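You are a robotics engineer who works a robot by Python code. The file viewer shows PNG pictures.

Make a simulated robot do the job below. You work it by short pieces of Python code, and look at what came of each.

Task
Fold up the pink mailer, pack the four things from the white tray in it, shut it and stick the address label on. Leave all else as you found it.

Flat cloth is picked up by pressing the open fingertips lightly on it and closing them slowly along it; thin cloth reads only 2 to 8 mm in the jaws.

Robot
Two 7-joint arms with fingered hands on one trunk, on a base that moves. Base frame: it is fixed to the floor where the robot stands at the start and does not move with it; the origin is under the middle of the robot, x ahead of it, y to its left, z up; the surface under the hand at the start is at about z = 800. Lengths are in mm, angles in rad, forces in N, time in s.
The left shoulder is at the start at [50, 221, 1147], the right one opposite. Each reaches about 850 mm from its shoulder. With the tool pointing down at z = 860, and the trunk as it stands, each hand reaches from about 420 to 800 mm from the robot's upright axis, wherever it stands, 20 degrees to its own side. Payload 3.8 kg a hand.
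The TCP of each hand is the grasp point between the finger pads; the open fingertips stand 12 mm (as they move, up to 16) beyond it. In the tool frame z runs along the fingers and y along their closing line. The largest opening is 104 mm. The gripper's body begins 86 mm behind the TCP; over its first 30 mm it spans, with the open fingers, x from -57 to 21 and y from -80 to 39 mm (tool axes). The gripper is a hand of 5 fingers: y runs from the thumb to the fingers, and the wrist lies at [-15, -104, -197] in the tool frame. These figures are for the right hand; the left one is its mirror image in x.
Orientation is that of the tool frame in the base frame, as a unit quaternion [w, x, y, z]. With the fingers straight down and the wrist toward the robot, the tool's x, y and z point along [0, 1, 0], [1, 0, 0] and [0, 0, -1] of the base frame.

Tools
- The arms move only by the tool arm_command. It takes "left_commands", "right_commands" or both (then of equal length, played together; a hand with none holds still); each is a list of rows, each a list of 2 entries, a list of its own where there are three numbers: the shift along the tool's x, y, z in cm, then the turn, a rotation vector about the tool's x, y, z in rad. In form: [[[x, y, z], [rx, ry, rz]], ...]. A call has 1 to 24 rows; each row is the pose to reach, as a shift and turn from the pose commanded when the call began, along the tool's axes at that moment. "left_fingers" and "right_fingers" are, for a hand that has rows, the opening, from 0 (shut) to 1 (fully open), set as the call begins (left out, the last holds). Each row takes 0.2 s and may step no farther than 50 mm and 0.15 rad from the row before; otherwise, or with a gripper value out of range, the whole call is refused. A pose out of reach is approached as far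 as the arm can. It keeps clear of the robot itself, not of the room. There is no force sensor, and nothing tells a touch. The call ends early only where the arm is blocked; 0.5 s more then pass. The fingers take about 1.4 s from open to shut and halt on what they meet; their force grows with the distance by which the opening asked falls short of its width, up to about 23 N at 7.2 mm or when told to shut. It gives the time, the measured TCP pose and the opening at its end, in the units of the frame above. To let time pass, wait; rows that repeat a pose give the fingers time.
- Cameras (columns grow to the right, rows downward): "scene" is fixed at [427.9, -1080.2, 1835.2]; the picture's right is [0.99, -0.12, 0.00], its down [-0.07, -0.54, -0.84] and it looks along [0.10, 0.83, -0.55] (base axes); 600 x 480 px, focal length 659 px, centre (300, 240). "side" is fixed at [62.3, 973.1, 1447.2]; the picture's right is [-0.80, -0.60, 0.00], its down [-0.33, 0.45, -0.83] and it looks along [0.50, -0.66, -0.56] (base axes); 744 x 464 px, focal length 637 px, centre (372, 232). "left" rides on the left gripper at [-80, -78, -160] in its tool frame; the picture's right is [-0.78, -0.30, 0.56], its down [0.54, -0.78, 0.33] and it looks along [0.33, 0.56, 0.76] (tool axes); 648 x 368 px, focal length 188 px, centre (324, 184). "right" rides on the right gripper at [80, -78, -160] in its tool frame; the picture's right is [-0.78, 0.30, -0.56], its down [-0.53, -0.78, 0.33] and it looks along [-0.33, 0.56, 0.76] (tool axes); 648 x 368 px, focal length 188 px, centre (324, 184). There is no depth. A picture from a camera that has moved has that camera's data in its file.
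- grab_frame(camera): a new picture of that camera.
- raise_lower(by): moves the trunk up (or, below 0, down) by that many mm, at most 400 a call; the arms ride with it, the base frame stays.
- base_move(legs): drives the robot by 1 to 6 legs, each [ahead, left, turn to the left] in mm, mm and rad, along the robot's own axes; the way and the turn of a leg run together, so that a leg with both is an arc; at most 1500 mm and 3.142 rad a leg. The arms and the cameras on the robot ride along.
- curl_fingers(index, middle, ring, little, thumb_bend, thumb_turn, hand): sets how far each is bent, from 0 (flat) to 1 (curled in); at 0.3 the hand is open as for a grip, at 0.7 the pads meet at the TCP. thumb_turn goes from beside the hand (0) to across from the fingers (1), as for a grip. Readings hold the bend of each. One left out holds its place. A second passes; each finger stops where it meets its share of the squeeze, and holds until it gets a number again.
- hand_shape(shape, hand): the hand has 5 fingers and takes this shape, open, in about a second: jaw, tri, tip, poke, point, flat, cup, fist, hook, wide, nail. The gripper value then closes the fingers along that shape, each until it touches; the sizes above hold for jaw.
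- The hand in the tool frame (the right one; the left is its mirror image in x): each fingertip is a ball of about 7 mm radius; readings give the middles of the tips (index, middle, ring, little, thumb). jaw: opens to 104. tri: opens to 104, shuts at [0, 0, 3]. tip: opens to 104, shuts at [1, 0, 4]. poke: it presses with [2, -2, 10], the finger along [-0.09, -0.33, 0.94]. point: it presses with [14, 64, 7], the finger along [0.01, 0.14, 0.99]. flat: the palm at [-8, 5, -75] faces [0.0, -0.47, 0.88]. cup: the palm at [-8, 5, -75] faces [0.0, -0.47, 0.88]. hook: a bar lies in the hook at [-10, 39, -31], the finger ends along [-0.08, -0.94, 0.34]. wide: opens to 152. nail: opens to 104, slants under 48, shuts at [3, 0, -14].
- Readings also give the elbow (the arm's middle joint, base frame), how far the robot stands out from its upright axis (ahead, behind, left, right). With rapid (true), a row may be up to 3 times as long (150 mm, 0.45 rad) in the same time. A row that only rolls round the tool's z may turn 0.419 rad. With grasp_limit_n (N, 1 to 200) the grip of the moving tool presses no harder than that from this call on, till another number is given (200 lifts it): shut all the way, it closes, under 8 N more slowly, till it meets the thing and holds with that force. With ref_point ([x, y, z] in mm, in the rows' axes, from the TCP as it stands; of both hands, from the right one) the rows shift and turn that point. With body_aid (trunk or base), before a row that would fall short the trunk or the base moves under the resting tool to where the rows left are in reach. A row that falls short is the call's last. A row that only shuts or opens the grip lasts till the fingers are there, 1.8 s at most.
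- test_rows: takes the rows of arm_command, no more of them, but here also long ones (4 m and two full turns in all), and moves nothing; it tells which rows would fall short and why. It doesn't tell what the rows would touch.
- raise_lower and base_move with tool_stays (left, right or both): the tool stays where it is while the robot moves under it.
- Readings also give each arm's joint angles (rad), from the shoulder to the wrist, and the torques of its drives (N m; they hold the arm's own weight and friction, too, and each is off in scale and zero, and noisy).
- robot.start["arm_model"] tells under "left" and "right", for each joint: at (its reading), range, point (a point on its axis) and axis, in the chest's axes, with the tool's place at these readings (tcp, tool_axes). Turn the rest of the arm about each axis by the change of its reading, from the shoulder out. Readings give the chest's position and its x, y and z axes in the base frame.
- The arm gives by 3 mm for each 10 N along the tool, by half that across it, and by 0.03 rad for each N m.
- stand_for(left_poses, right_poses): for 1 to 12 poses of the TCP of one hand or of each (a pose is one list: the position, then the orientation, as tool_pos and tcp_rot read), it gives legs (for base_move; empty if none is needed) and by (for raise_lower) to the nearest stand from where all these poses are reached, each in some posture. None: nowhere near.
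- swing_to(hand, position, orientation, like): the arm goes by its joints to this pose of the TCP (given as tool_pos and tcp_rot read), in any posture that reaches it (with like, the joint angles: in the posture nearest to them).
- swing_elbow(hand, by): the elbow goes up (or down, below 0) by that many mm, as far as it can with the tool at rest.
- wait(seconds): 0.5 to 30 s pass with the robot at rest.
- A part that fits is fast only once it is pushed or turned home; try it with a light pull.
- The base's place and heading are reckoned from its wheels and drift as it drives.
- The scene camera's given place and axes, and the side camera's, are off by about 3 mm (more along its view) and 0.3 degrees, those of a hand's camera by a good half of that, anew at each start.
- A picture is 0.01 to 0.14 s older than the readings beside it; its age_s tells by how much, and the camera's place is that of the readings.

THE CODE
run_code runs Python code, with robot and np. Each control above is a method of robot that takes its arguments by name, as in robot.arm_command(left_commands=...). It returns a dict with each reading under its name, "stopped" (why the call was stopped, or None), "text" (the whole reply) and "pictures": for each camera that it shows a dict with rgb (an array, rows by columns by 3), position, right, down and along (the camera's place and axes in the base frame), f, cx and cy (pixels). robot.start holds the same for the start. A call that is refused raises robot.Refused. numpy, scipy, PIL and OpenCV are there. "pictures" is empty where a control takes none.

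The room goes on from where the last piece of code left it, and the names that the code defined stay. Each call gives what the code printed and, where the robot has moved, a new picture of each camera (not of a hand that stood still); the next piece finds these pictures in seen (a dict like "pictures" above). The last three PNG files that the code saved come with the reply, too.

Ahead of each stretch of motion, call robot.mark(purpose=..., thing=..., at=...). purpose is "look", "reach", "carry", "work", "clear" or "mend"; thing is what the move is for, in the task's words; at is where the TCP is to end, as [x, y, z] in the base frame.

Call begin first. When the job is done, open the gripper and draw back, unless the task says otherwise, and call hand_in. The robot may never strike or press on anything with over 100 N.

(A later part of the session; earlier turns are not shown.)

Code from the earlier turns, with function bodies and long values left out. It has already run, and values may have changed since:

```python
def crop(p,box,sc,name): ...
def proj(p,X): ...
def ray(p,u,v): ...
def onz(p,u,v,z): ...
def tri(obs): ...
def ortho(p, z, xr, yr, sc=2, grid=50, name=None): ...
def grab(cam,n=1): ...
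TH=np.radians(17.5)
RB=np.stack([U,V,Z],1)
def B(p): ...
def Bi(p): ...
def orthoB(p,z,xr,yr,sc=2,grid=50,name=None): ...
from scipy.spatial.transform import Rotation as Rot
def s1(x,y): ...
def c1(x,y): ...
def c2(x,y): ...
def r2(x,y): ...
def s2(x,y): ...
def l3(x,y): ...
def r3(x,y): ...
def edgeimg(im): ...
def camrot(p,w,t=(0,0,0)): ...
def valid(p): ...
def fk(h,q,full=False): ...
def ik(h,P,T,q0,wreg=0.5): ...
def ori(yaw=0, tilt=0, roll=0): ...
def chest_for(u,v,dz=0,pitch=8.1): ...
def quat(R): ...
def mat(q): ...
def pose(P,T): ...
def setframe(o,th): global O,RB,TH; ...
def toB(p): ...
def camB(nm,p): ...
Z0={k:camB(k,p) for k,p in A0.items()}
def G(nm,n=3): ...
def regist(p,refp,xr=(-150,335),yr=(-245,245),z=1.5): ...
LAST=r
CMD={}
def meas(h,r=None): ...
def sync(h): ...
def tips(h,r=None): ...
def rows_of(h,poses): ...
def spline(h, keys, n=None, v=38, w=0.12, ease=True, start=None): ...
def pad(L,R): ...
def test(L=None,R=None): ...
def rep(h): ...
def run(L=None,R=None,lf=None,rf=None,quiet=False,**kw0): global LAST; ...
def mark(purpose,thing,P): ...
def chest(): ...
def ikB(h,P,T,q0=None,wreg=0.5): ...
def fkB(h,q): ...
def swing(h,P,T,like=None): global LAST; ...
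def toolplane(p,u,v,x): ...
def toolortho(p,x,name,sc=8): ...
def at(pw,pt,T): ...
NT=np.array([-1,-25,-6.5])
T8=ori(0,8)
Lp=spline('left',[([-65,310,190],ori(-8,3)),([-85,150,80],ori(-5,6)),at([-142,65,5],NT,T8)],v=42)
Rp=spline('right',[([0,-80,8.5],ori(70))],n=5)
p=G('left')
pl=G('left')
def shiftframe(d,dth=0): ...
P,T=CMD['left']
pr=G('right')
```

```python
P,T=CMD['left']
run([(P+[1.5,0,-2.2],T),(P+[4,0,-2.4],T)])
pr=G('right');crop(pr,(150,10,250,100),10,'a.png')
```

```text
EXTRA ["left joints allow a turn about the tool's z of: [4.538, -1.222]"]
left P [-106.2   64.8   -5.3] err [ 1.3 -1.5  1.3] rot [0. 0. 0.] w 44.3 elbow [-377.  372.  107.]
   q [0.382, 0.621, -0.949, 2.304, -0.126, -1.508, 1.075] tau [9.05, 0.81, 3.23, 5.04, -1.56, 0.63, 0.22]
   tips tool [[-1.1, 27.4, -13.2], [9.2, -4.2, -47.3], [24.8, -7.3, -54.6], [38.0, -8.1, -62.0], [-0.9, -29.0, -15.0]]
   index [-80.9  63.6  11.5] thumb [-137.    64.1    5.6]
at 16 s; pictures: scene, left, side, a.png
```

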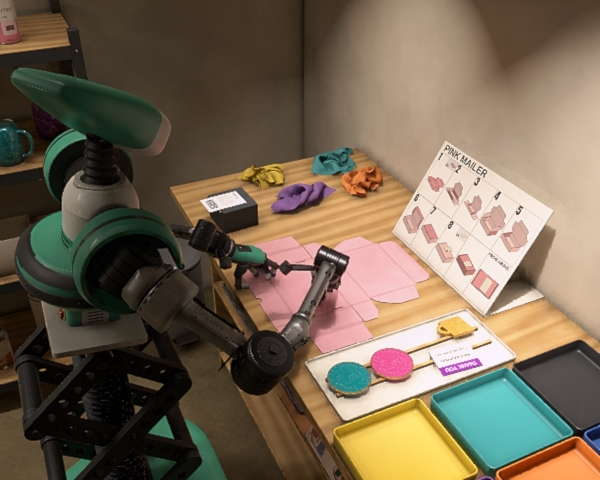

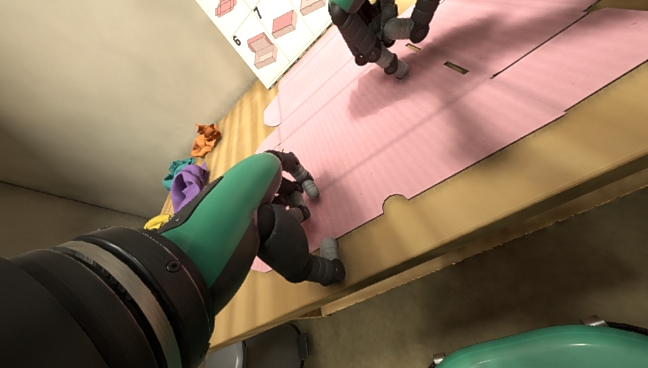

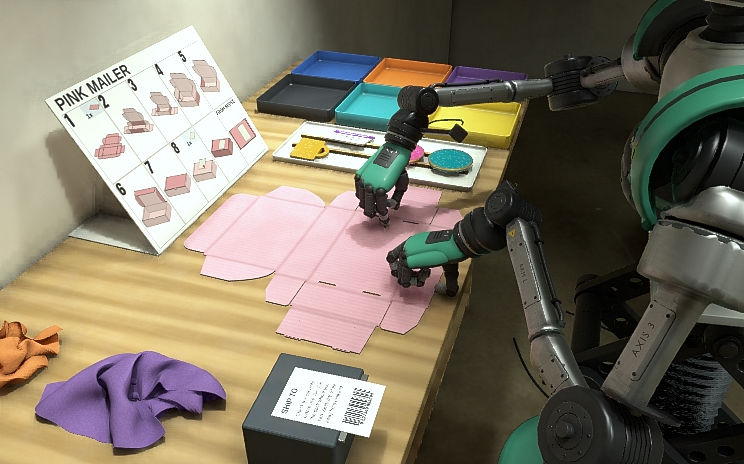

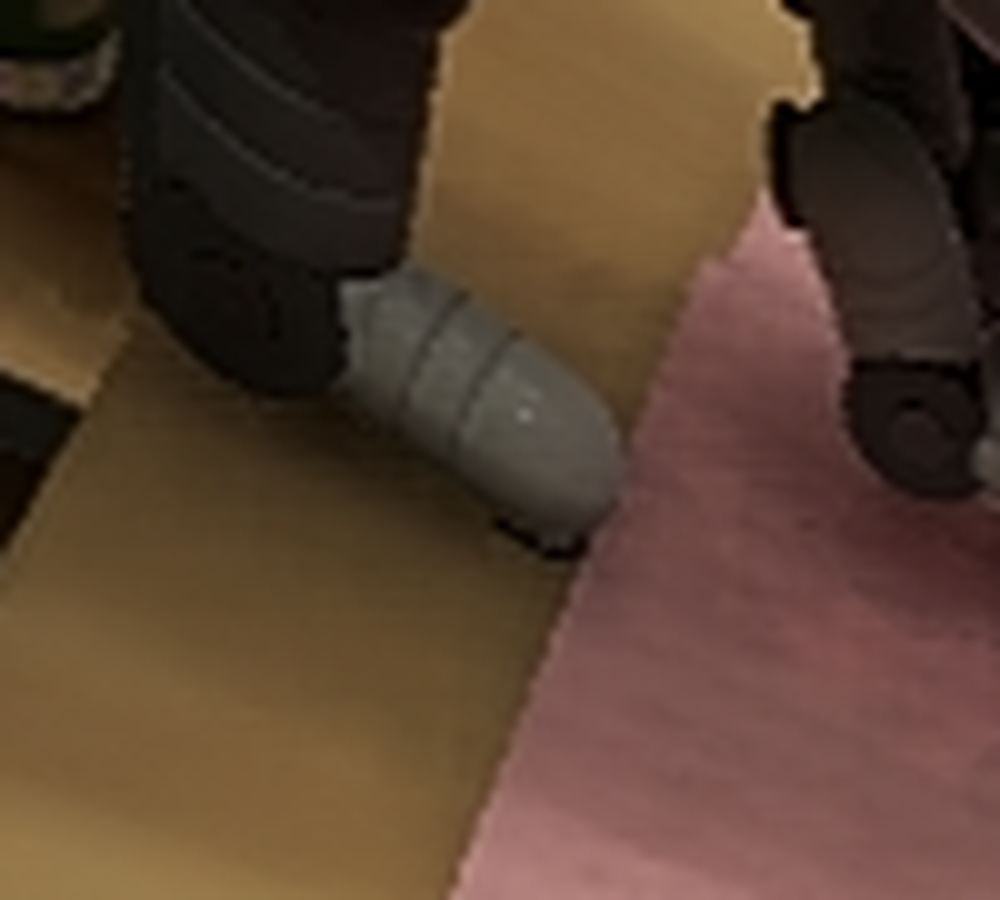

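```python
P,T=CMD['left']
run([(P+[2,0,-0.3],T),(P+[4,0,-0.3],T)])
pr=G('right');crop(pr,(150,10,250,130),9,'a.png')
pl=G('left');crop(pl,(290,170,430,290),8,'b.png')
```

```text
EXTRA ["left joints allow a turn about the tool's z of: [4.538, -1.222]"]
left P [-103.3   64.3   -4.2] err [ 0.2 -2.   2.7] rot [0.004 0.001 0.001] w 42.9 elbow [-374.  370.  105.]
   q [0.389, 0.616, -0.944, 2.293, -0.117, -1.508, 1.07] tau [8.42, 0.76, 3.41, 5.4, -1.79, 0.74, 0.26]
   tips tool [[-1.1, 27.4, -13.2], [9.2, -4.2, -47.3], [24.8, -7.3, -54.6], [38.0, -8.1, -62.0], [-0.9, -29.0, -15.0]]
   index [-78.   63.1  12.6] thumb [-134.1   63.5    6.8]
at 17 s; pictures: scene, left, side, a.png, b.png
```

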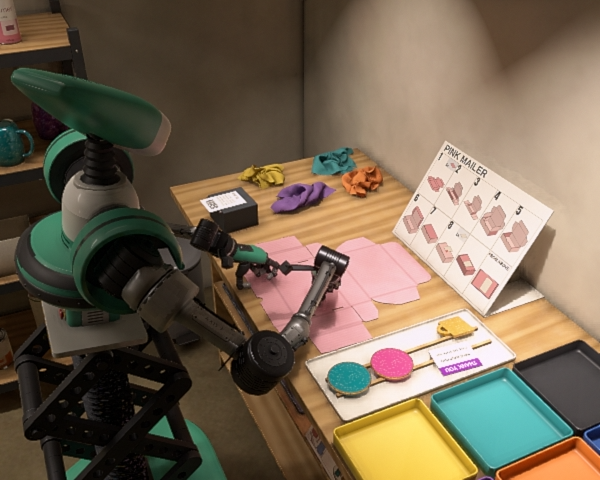

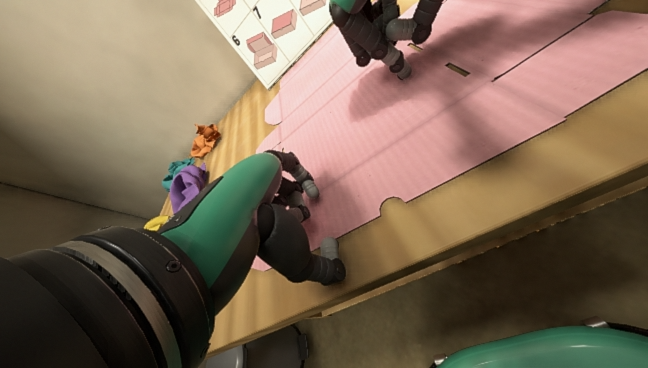

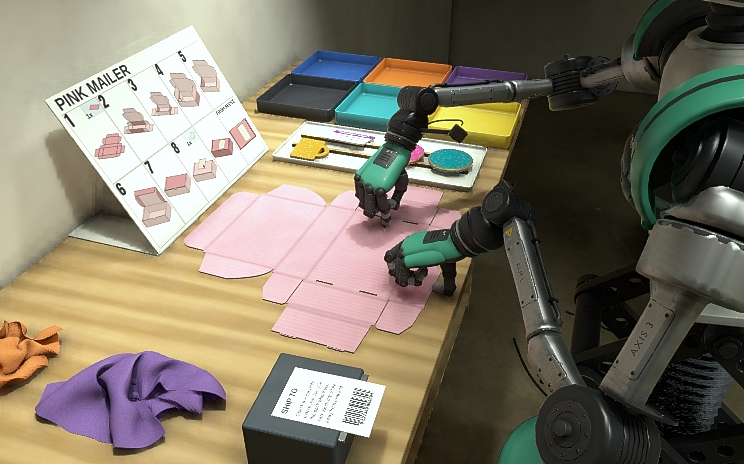

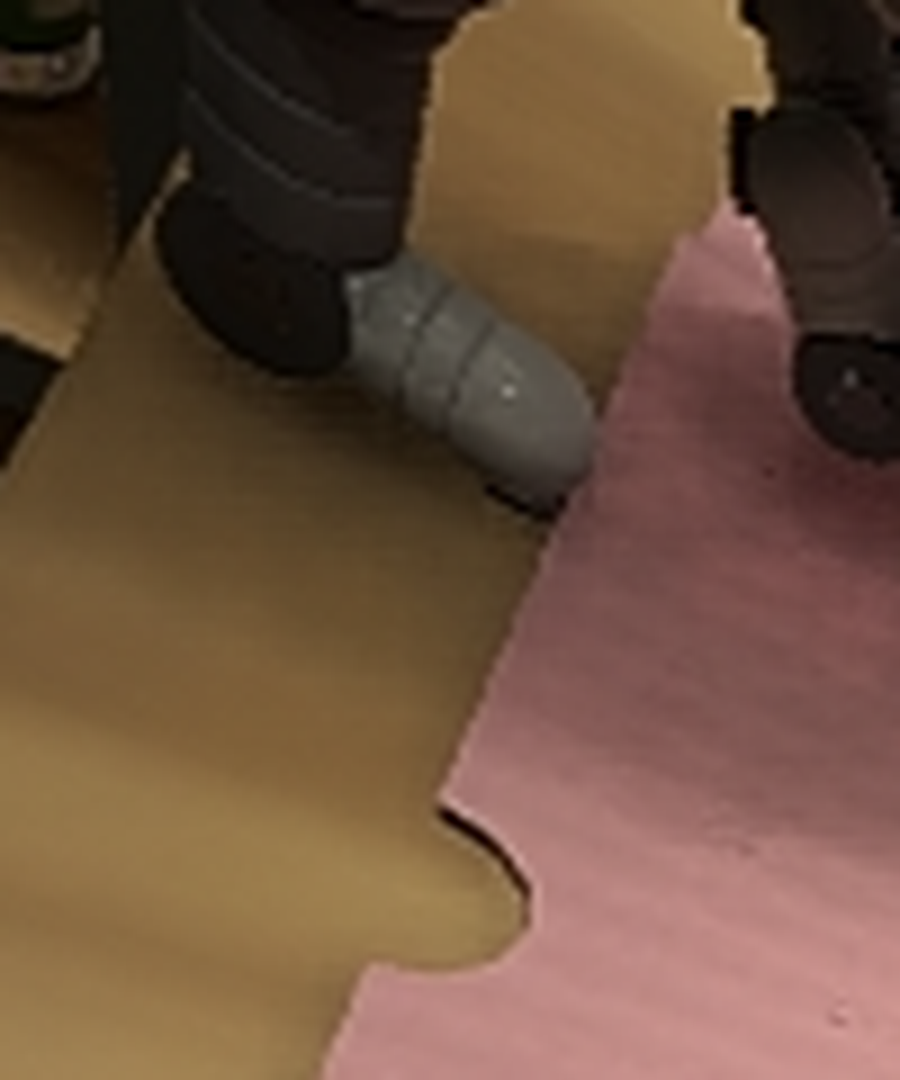

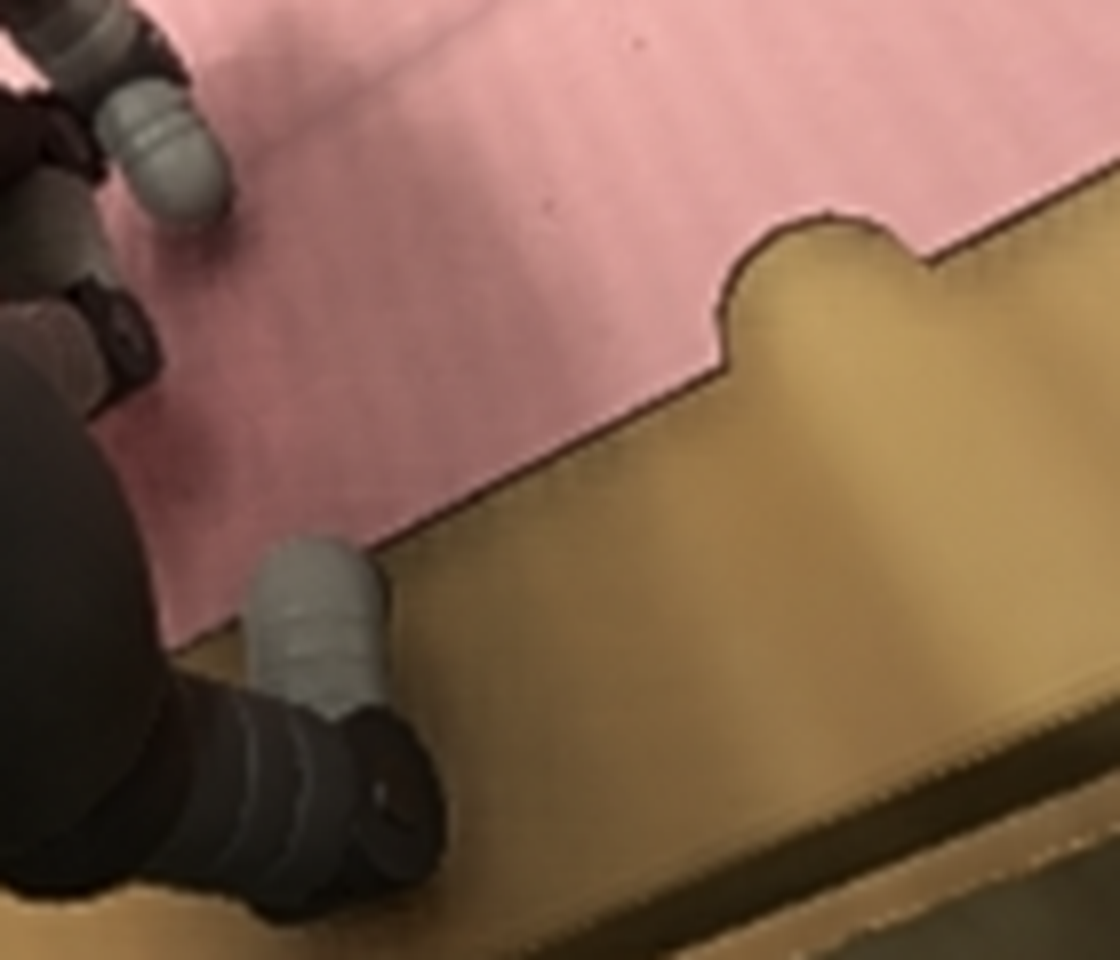

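```python
P,T=CMD['left']
run([(P+[a,0,b],T) for a,b in [(0.5,2),(1.1,3.5),(1.8,5.5),(2.6,8),(3.6,11.5),(5.2,16)]])
pr=G('right');crop(pr,(120,0,280,160),7,'a.png')
pl=G('left');crop(pl,(290,170,430,290),8,'b.png')
```

```text
EXTRA ["left joints allow a turn about the tool's z of: [4.538, -1.047]"]
left P [-96.8  64.4   9.1] err [ 1.5 -1.9  0. ] rot [ 0.002 -0.003 -0.001] w 43.7 elbow [-369.  365.  105.]
   q [0.414, 0.604, -0.922, 2.307, -0.089, -1.538, 1.047] tau [8.48, 0.1, 2.97, 6.06, -1.22, 0.35, 0.13]
   tips tool [[-1.1, 27.4, -13.2], [9.2, -4.2, -47.3], [24.8, -7.3, -54.6], [38.0, -8.1, -62.0], [-0.9, -29.0, -15.0]]
   index [-71.5  63.1  26. ] thumb [-127.6   63.7   19.9]
at 19 s; pictures: scene, left, side, a.png, b.png
```

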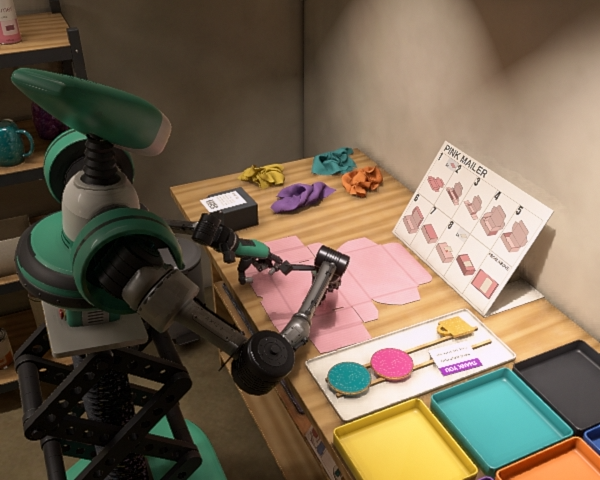

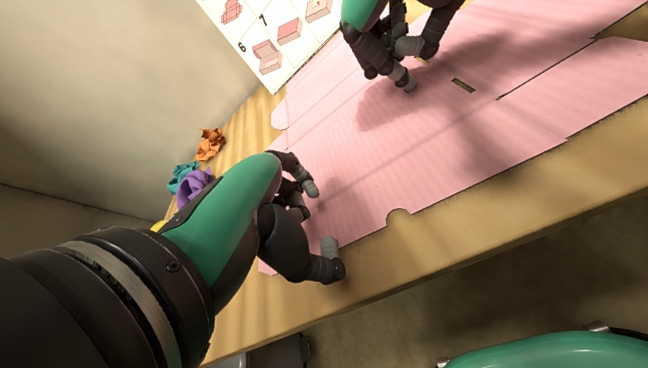

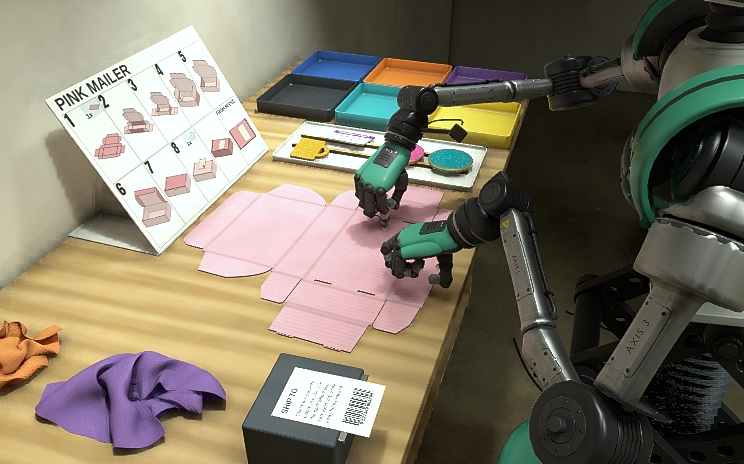

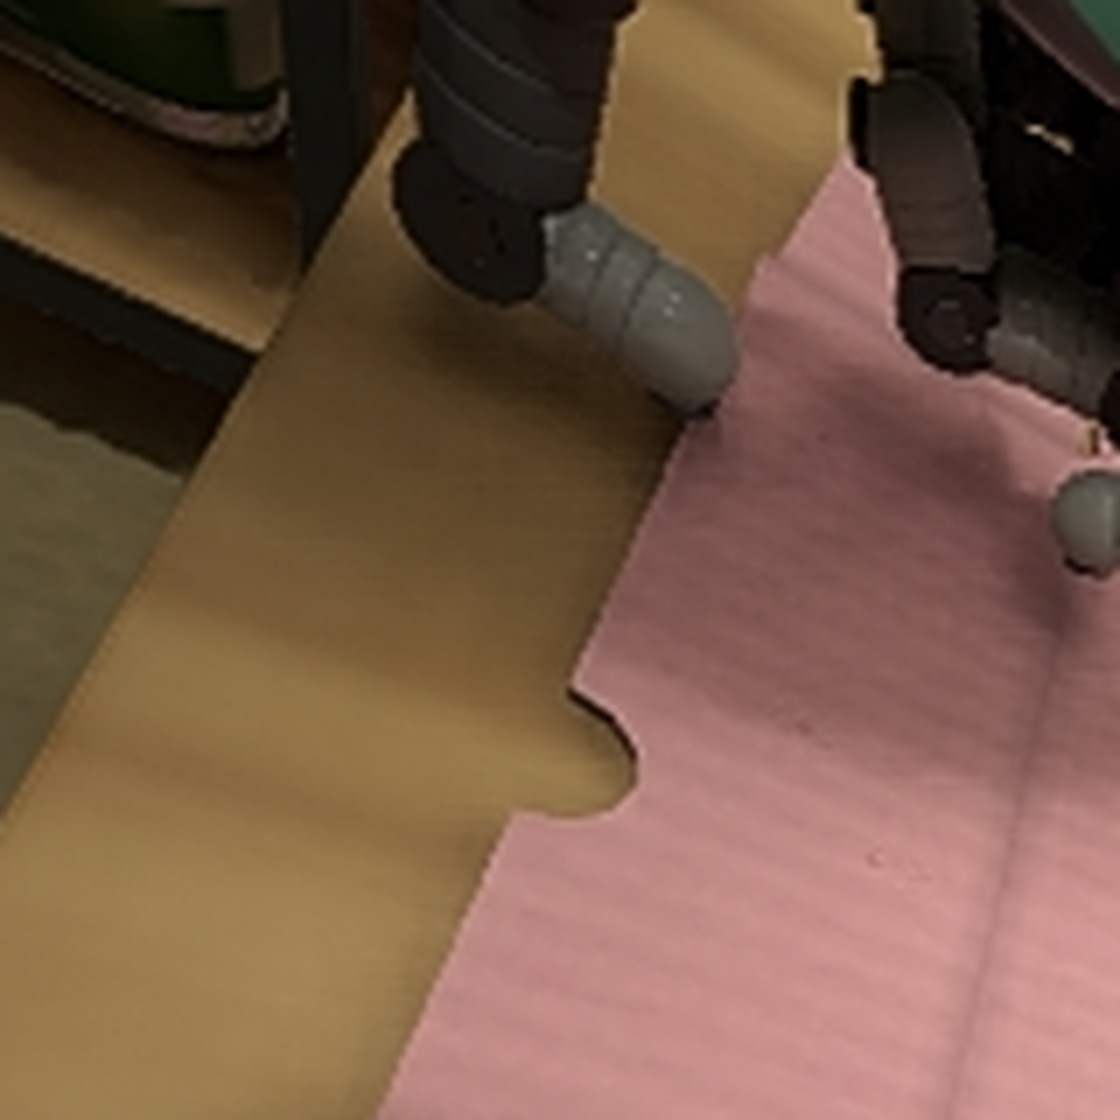

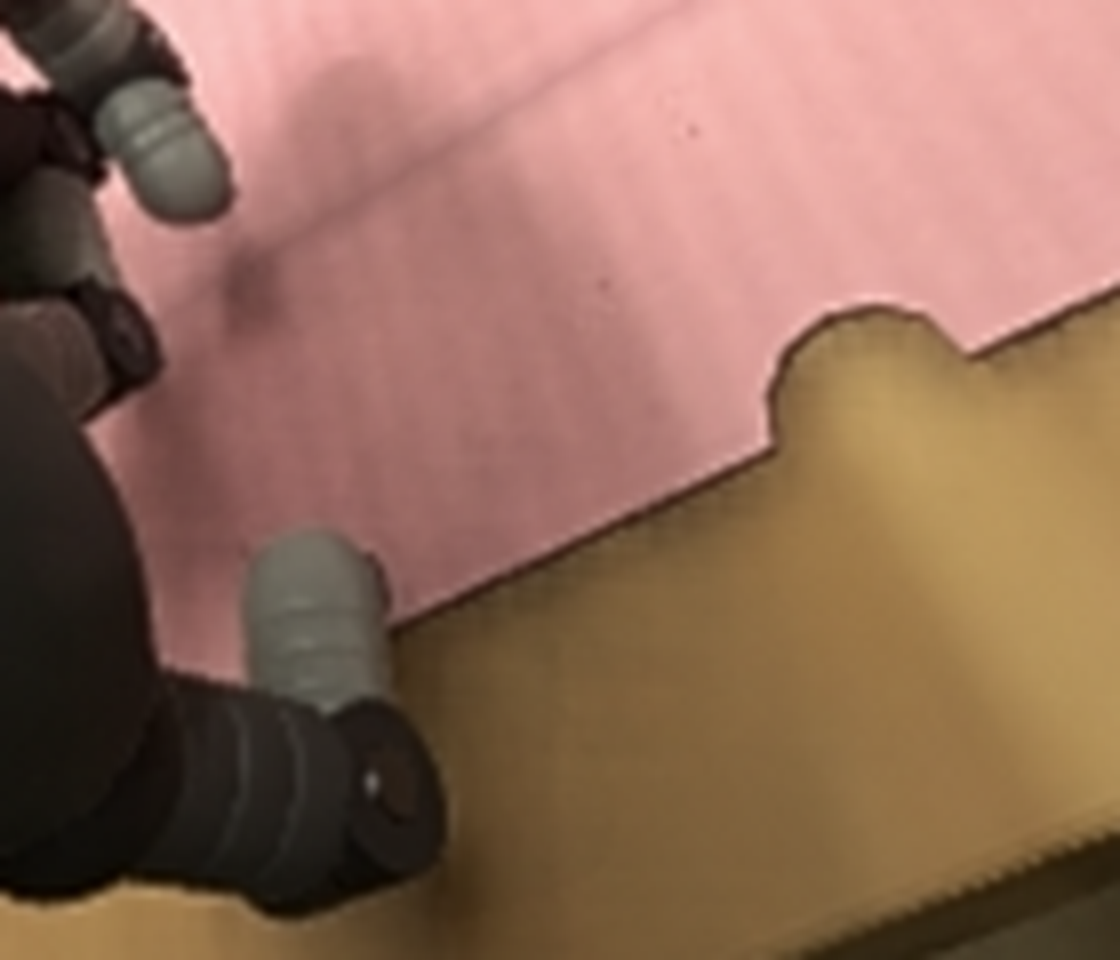

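```python
print(tri([(pr,120+572/7,683/7),(pl,290+772/8,170+443/8)]))
print(tri([(pr,120+512/7,815/7),(pl,290+968/8,170+352/8)]))
print('speck',tri([(pr,120+824/7,437/7),(pl,290+603/8,170+284/8)]))
ortho(pr,1.7,(-180,200),(-280,280),2.4,20,name='a.png')
ps=G('side');ortho(ps,1.7,(-180,360),(-280,280),2.4,20,name='b.png')
crop(ps,(250,190,490,370),6,'c.png')
```

```text
(array([-127.28612956,   16.07278505,    3.43286687]), [array([ 0., -0.]), array([0.1, 0. ])])
(array([-128.18522705,   -5.90745518,    2.12373135]), [array([ 0.6, -0.2]), array([0.6, 0.2])])
speck (array([-114.00003736,   21.39946965,   43.40398275]), [array([-12. ,   4.5]), array([-11.9,  -7.1])])
at 19 s; pictures: a.png, b.png, c.png
```

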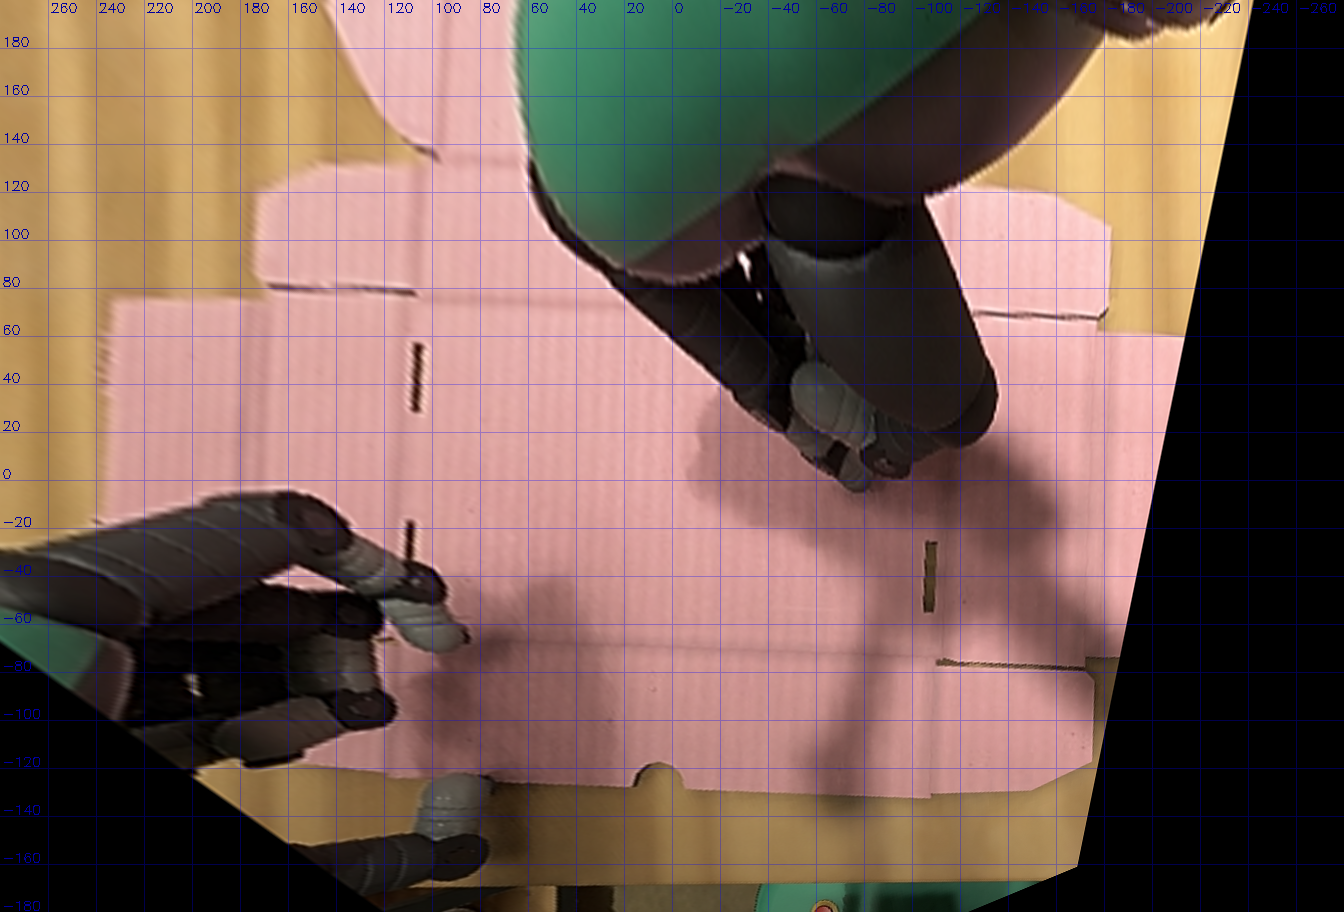

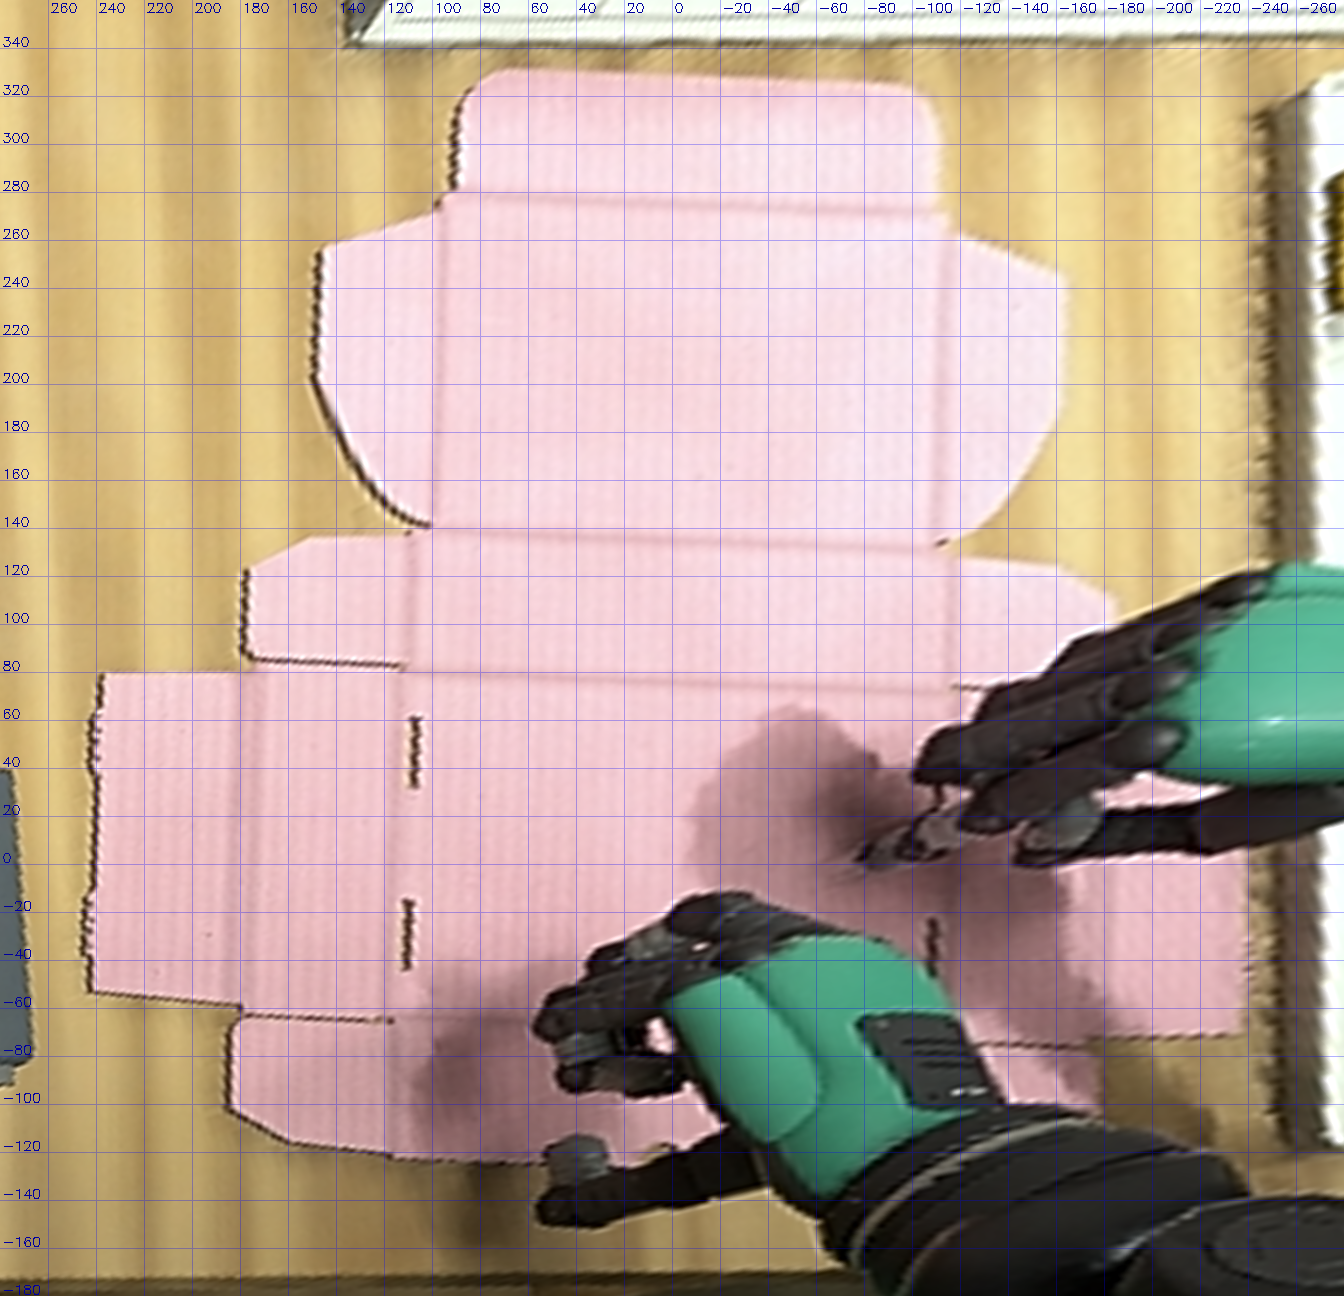

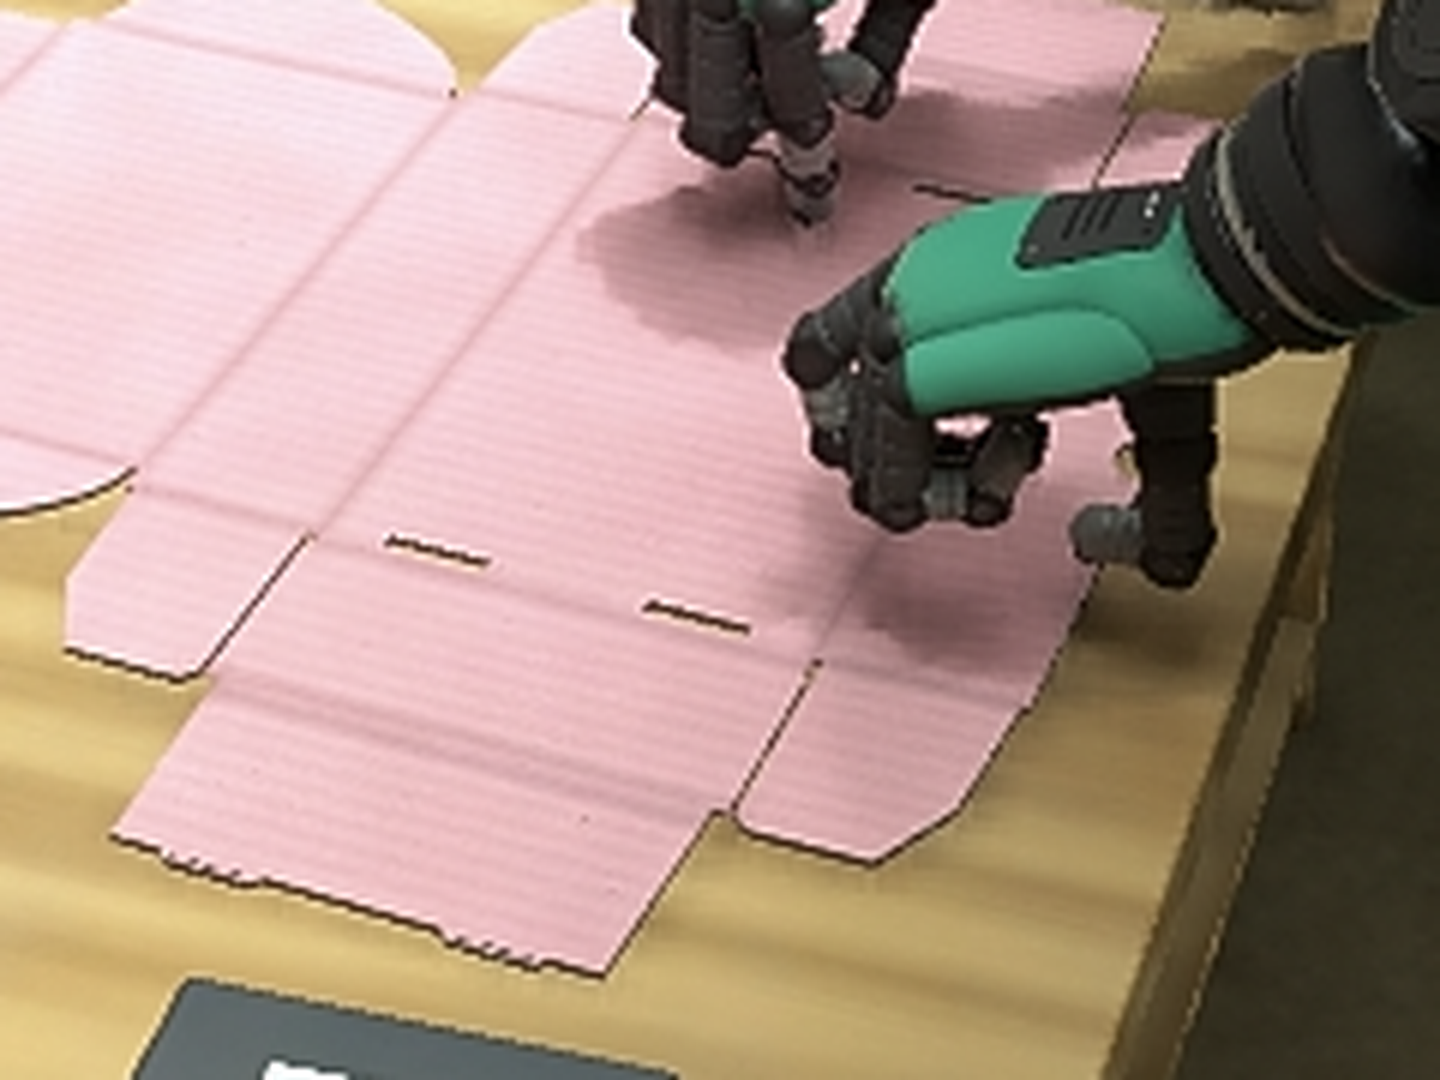

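```python
PK=np.array([2.1,1.0,3.0])      # right poke tip centre (tool)
IX=np.array([-1,28,-14.])       # left nail-shape index tip centre
TB=np.array([-1,-28.7,-15.3])   # left nail-shape thumb tip centre
sync('left')
Lp=spline('left',[([-60,120,60],ori(-10,8)),([60,200,95],ori(-28,8)),at([205,200,100],IX,ori(-40,10))],v=36)
Th=ori(30,25)
Rp=spline('right',[at([-5,-72,26],PK,ori(65,4)),at([-40,-15,32],PK,ori(42,18)),at([-60,20,16],PK,Th)],n=len(Lp))
Rp+= [at([-61,22,z],PK,Th) for z in (10,5.6)]
print(len(Lp),len(Rp)); test(Lp,Rp)
```

```text
12 14
every row is in reach
left fingertips at the last pose, as now bent (base frame): [[733.0, 515.0, 904.0], [702.0, 538.0, 930.0], [704.0, 555.0, 938.0], [706.0, 567.0, 945.0], [680.0, 536.0, 894.0]]
right fingertips at the last pose, as now bent (base frame): [[535.0, 264.0, 809.0], [526.0, 237.0, 851.0], [534.0, 221.0, 857.0], [540.0, 211.0, 862.0], [517.0, 249.0, 846.0]]
at 19 s; pictures: scene, side
```

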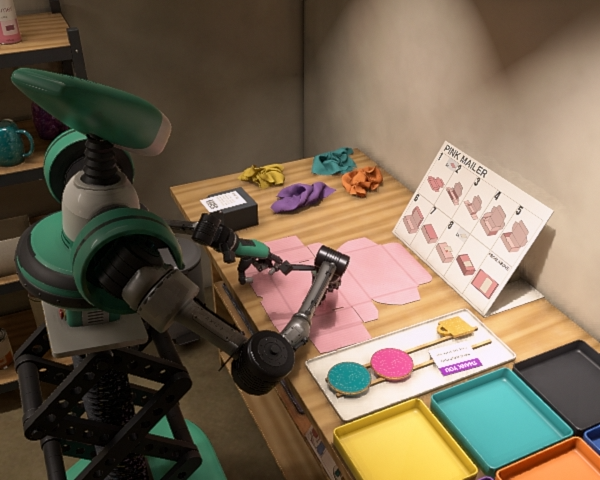

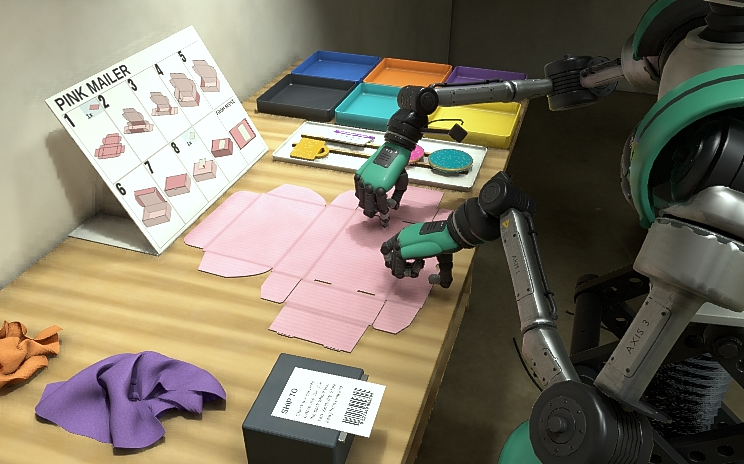

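```python
mark('mend','pink mailer',Rp[-1][0])
run(Lp,Rp)
print(LAST['robot x, y, heading'])
```

```text
EXTRA ["left joints allow a turn about the tool's z of: [0.524, -2.269]", "right joints allow a turn about the tool's z of: [1.047, -5.236]"]
left P [188.  217.2  82.1] err [1.6 0.3 0.7] rot [ 0.    -0.     0.005] w 43.7 elbow [-232.  361.  214.]
   q [1.082, 0.56, -0.623, 1.101, 1.241, -1.047, -0.564] tau [17.42, 2.43, 4.05, 6.0, 0.29, 0.75, 0.15]
   tips tool [[-1.1, 27.4, -13.2], [9.2, -4.2, -47.3], [24.8, -7.3, -54.6], [38.0, -8.1, -62.0], [-0.9, -29.0, -15.0]]
   index [206.3 200.6  99.9] thumb [163.5 236.4  91.8]
right P [-62.8  19.3   9.3] err [-0.9  0.3  1.4] rot [ 0.001  0.001 -0.   ] w 0.1 elbow [-386. -356.   92.]
   q [0.319, 0.546, -0.876, 2.162, -0.098, -0.881, 0.665] tau [7.55, 0.94, 4.52, 5.57, -0.22, 0.61, 0.16]
   tips tool [[2.0, 0.0, 3.1], [-9.1, -3.6, -47.3], [-25.7, -7.2, -55.8], [-36.9, -7.7, -61.5], [6.6, -3.0, -41.2]]
   index [-62.6  21.7   6.5] thumb [-83.4  15.   45.4]
[124.5, 104.2, 0.316]
at 22 s; pictures: scene, right, left, side
```

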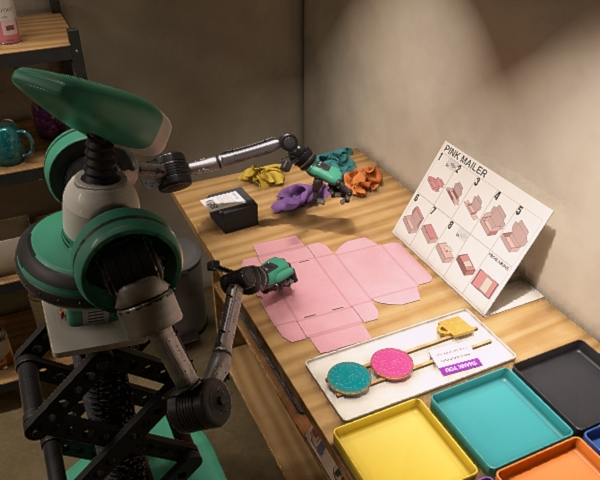

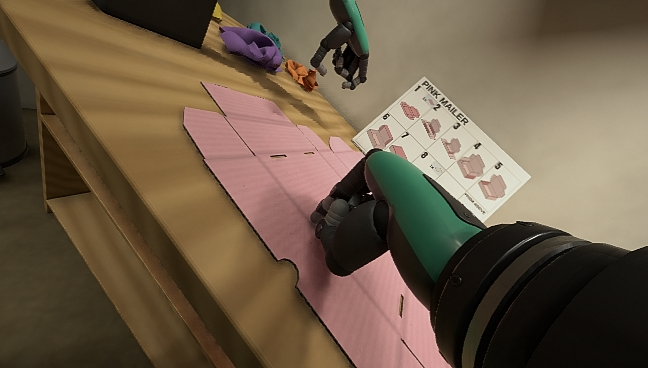

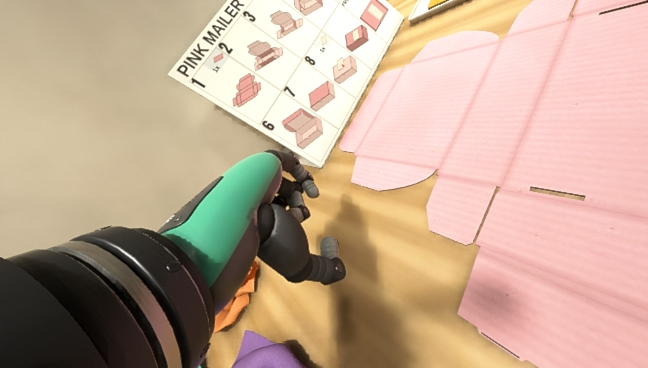

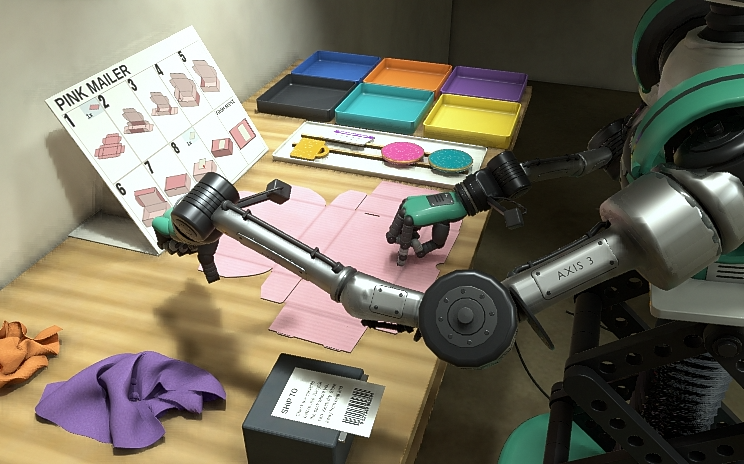

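```python
P,T=CMD['right']
mark('work','pink mailer',P+[-105,0,-3])
run(None,[(P+[0,0,-3],T)])
def basemove(legs,**kw):
    global LAST
    m0={h:meas(h) for h in CMD}; c0,R0=chest(); b0=LAST['robot x, y, heading']
    LAST=robot.base_move(legs=legs,**kw)
    b1=LAST['robot x, y, heading']
    Rz=Rot.from_euler('z',b1[2]-b0[2]).as_matrix(); o0=Bi([b0[0],b0[1],0]);o1=Bi([b1[0],b1[1],0])
    st=kw.get('tool_stays')
    for h in CMD:
        if st not in (h,'both'): CMD[h]=(o1+Rz@(CMD[h][0]-o0),Rz@CMD[h][1])
    print('stopped',LAST['stopped'],'base',np.round(o1[:2],1),round(np.degrees(b1[2]-TH),2)); rep('left');rep('right')
basemove([[-105.0,0.0,0.0]])
ps=G('side');ortho(ps,1.7,(-300,260),(-280,280),2.4,20,name='b.png')
```

```text
EXTRA ["right joints allow a turn about the tool's z of: [1.047, -5.236]"]
right P [-63.2  19.6   9.3] err [-1.4  0.5  4.4] rot [ 0.003 -0.006  0.001] w 0.1 elbow [-389. -352.   91.]
   q [0.316, 0.546, -0.874, 2.161, -0.101, -0.873, 0.667] tau [5.2, 2.11, 3.07, 3.54, 0.1, 0.03, 0.11]
   tips tool [[2.0, 0.0, 3.1], [-9.1, -3.6, -47.3], [-25.7, -7.2, -55.8], [-36.9, -7.7, -61.5], [6.6, -3.0, -41.2]]
   index [-63.1  22.    6.5] thumb [-84.1  15.1  45.2]
stopped None base [-607.7    1.2] 0.17
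left P [ 83.  217.1  81.9] err [ 3.8 -3.5  0.5] rot [ 0.    -0.     0.006] w 43.7 elbow [-335.  361.  213.]
   q [1.08, 0.56, -0.623, 1.103, 1.241, -1.049, -0.562] tau [18.12, 2.23, 4.33, 4.75, 0.42, 0.68, 0.07]
   tips tool [[-1.1, 27.4, -13.2], [9.2, -4.2, -47.3], [24.8, -7.3, -54.6], [38.0, -8.1, -62.0], [-0.9, -29.0, -15.0]]
   index [101.3 200.5  99.7] thumb [ 58.5 236.4  91.6]
right P [-167.    17.5    5.4] err [ 2.3 -5.6  0.5] rot [-0.    -0.     0.001] w 0.1 elbow [-494. -358.   91.]
   q [0.316, 0.546, -0.876, 2.155, -0.103, -0.873, 0.667] tau [7.55, 1.48, 4.54, 5.24, -0.23, 0.44, 0.12]
   tips tool [[2.0, 0.0, 3.1], [-9.1, -3.6, -47.3], [-25.7, -7.2, -55.8], [-36.9, -7.7, -61.5], [6.6, -3.0, -41.2]]
   index [-166.8   19.8    2.6] thumb [-187.7   13.1   41.5]
at 25 s; pictures: scene, right, left, side, b.png
```

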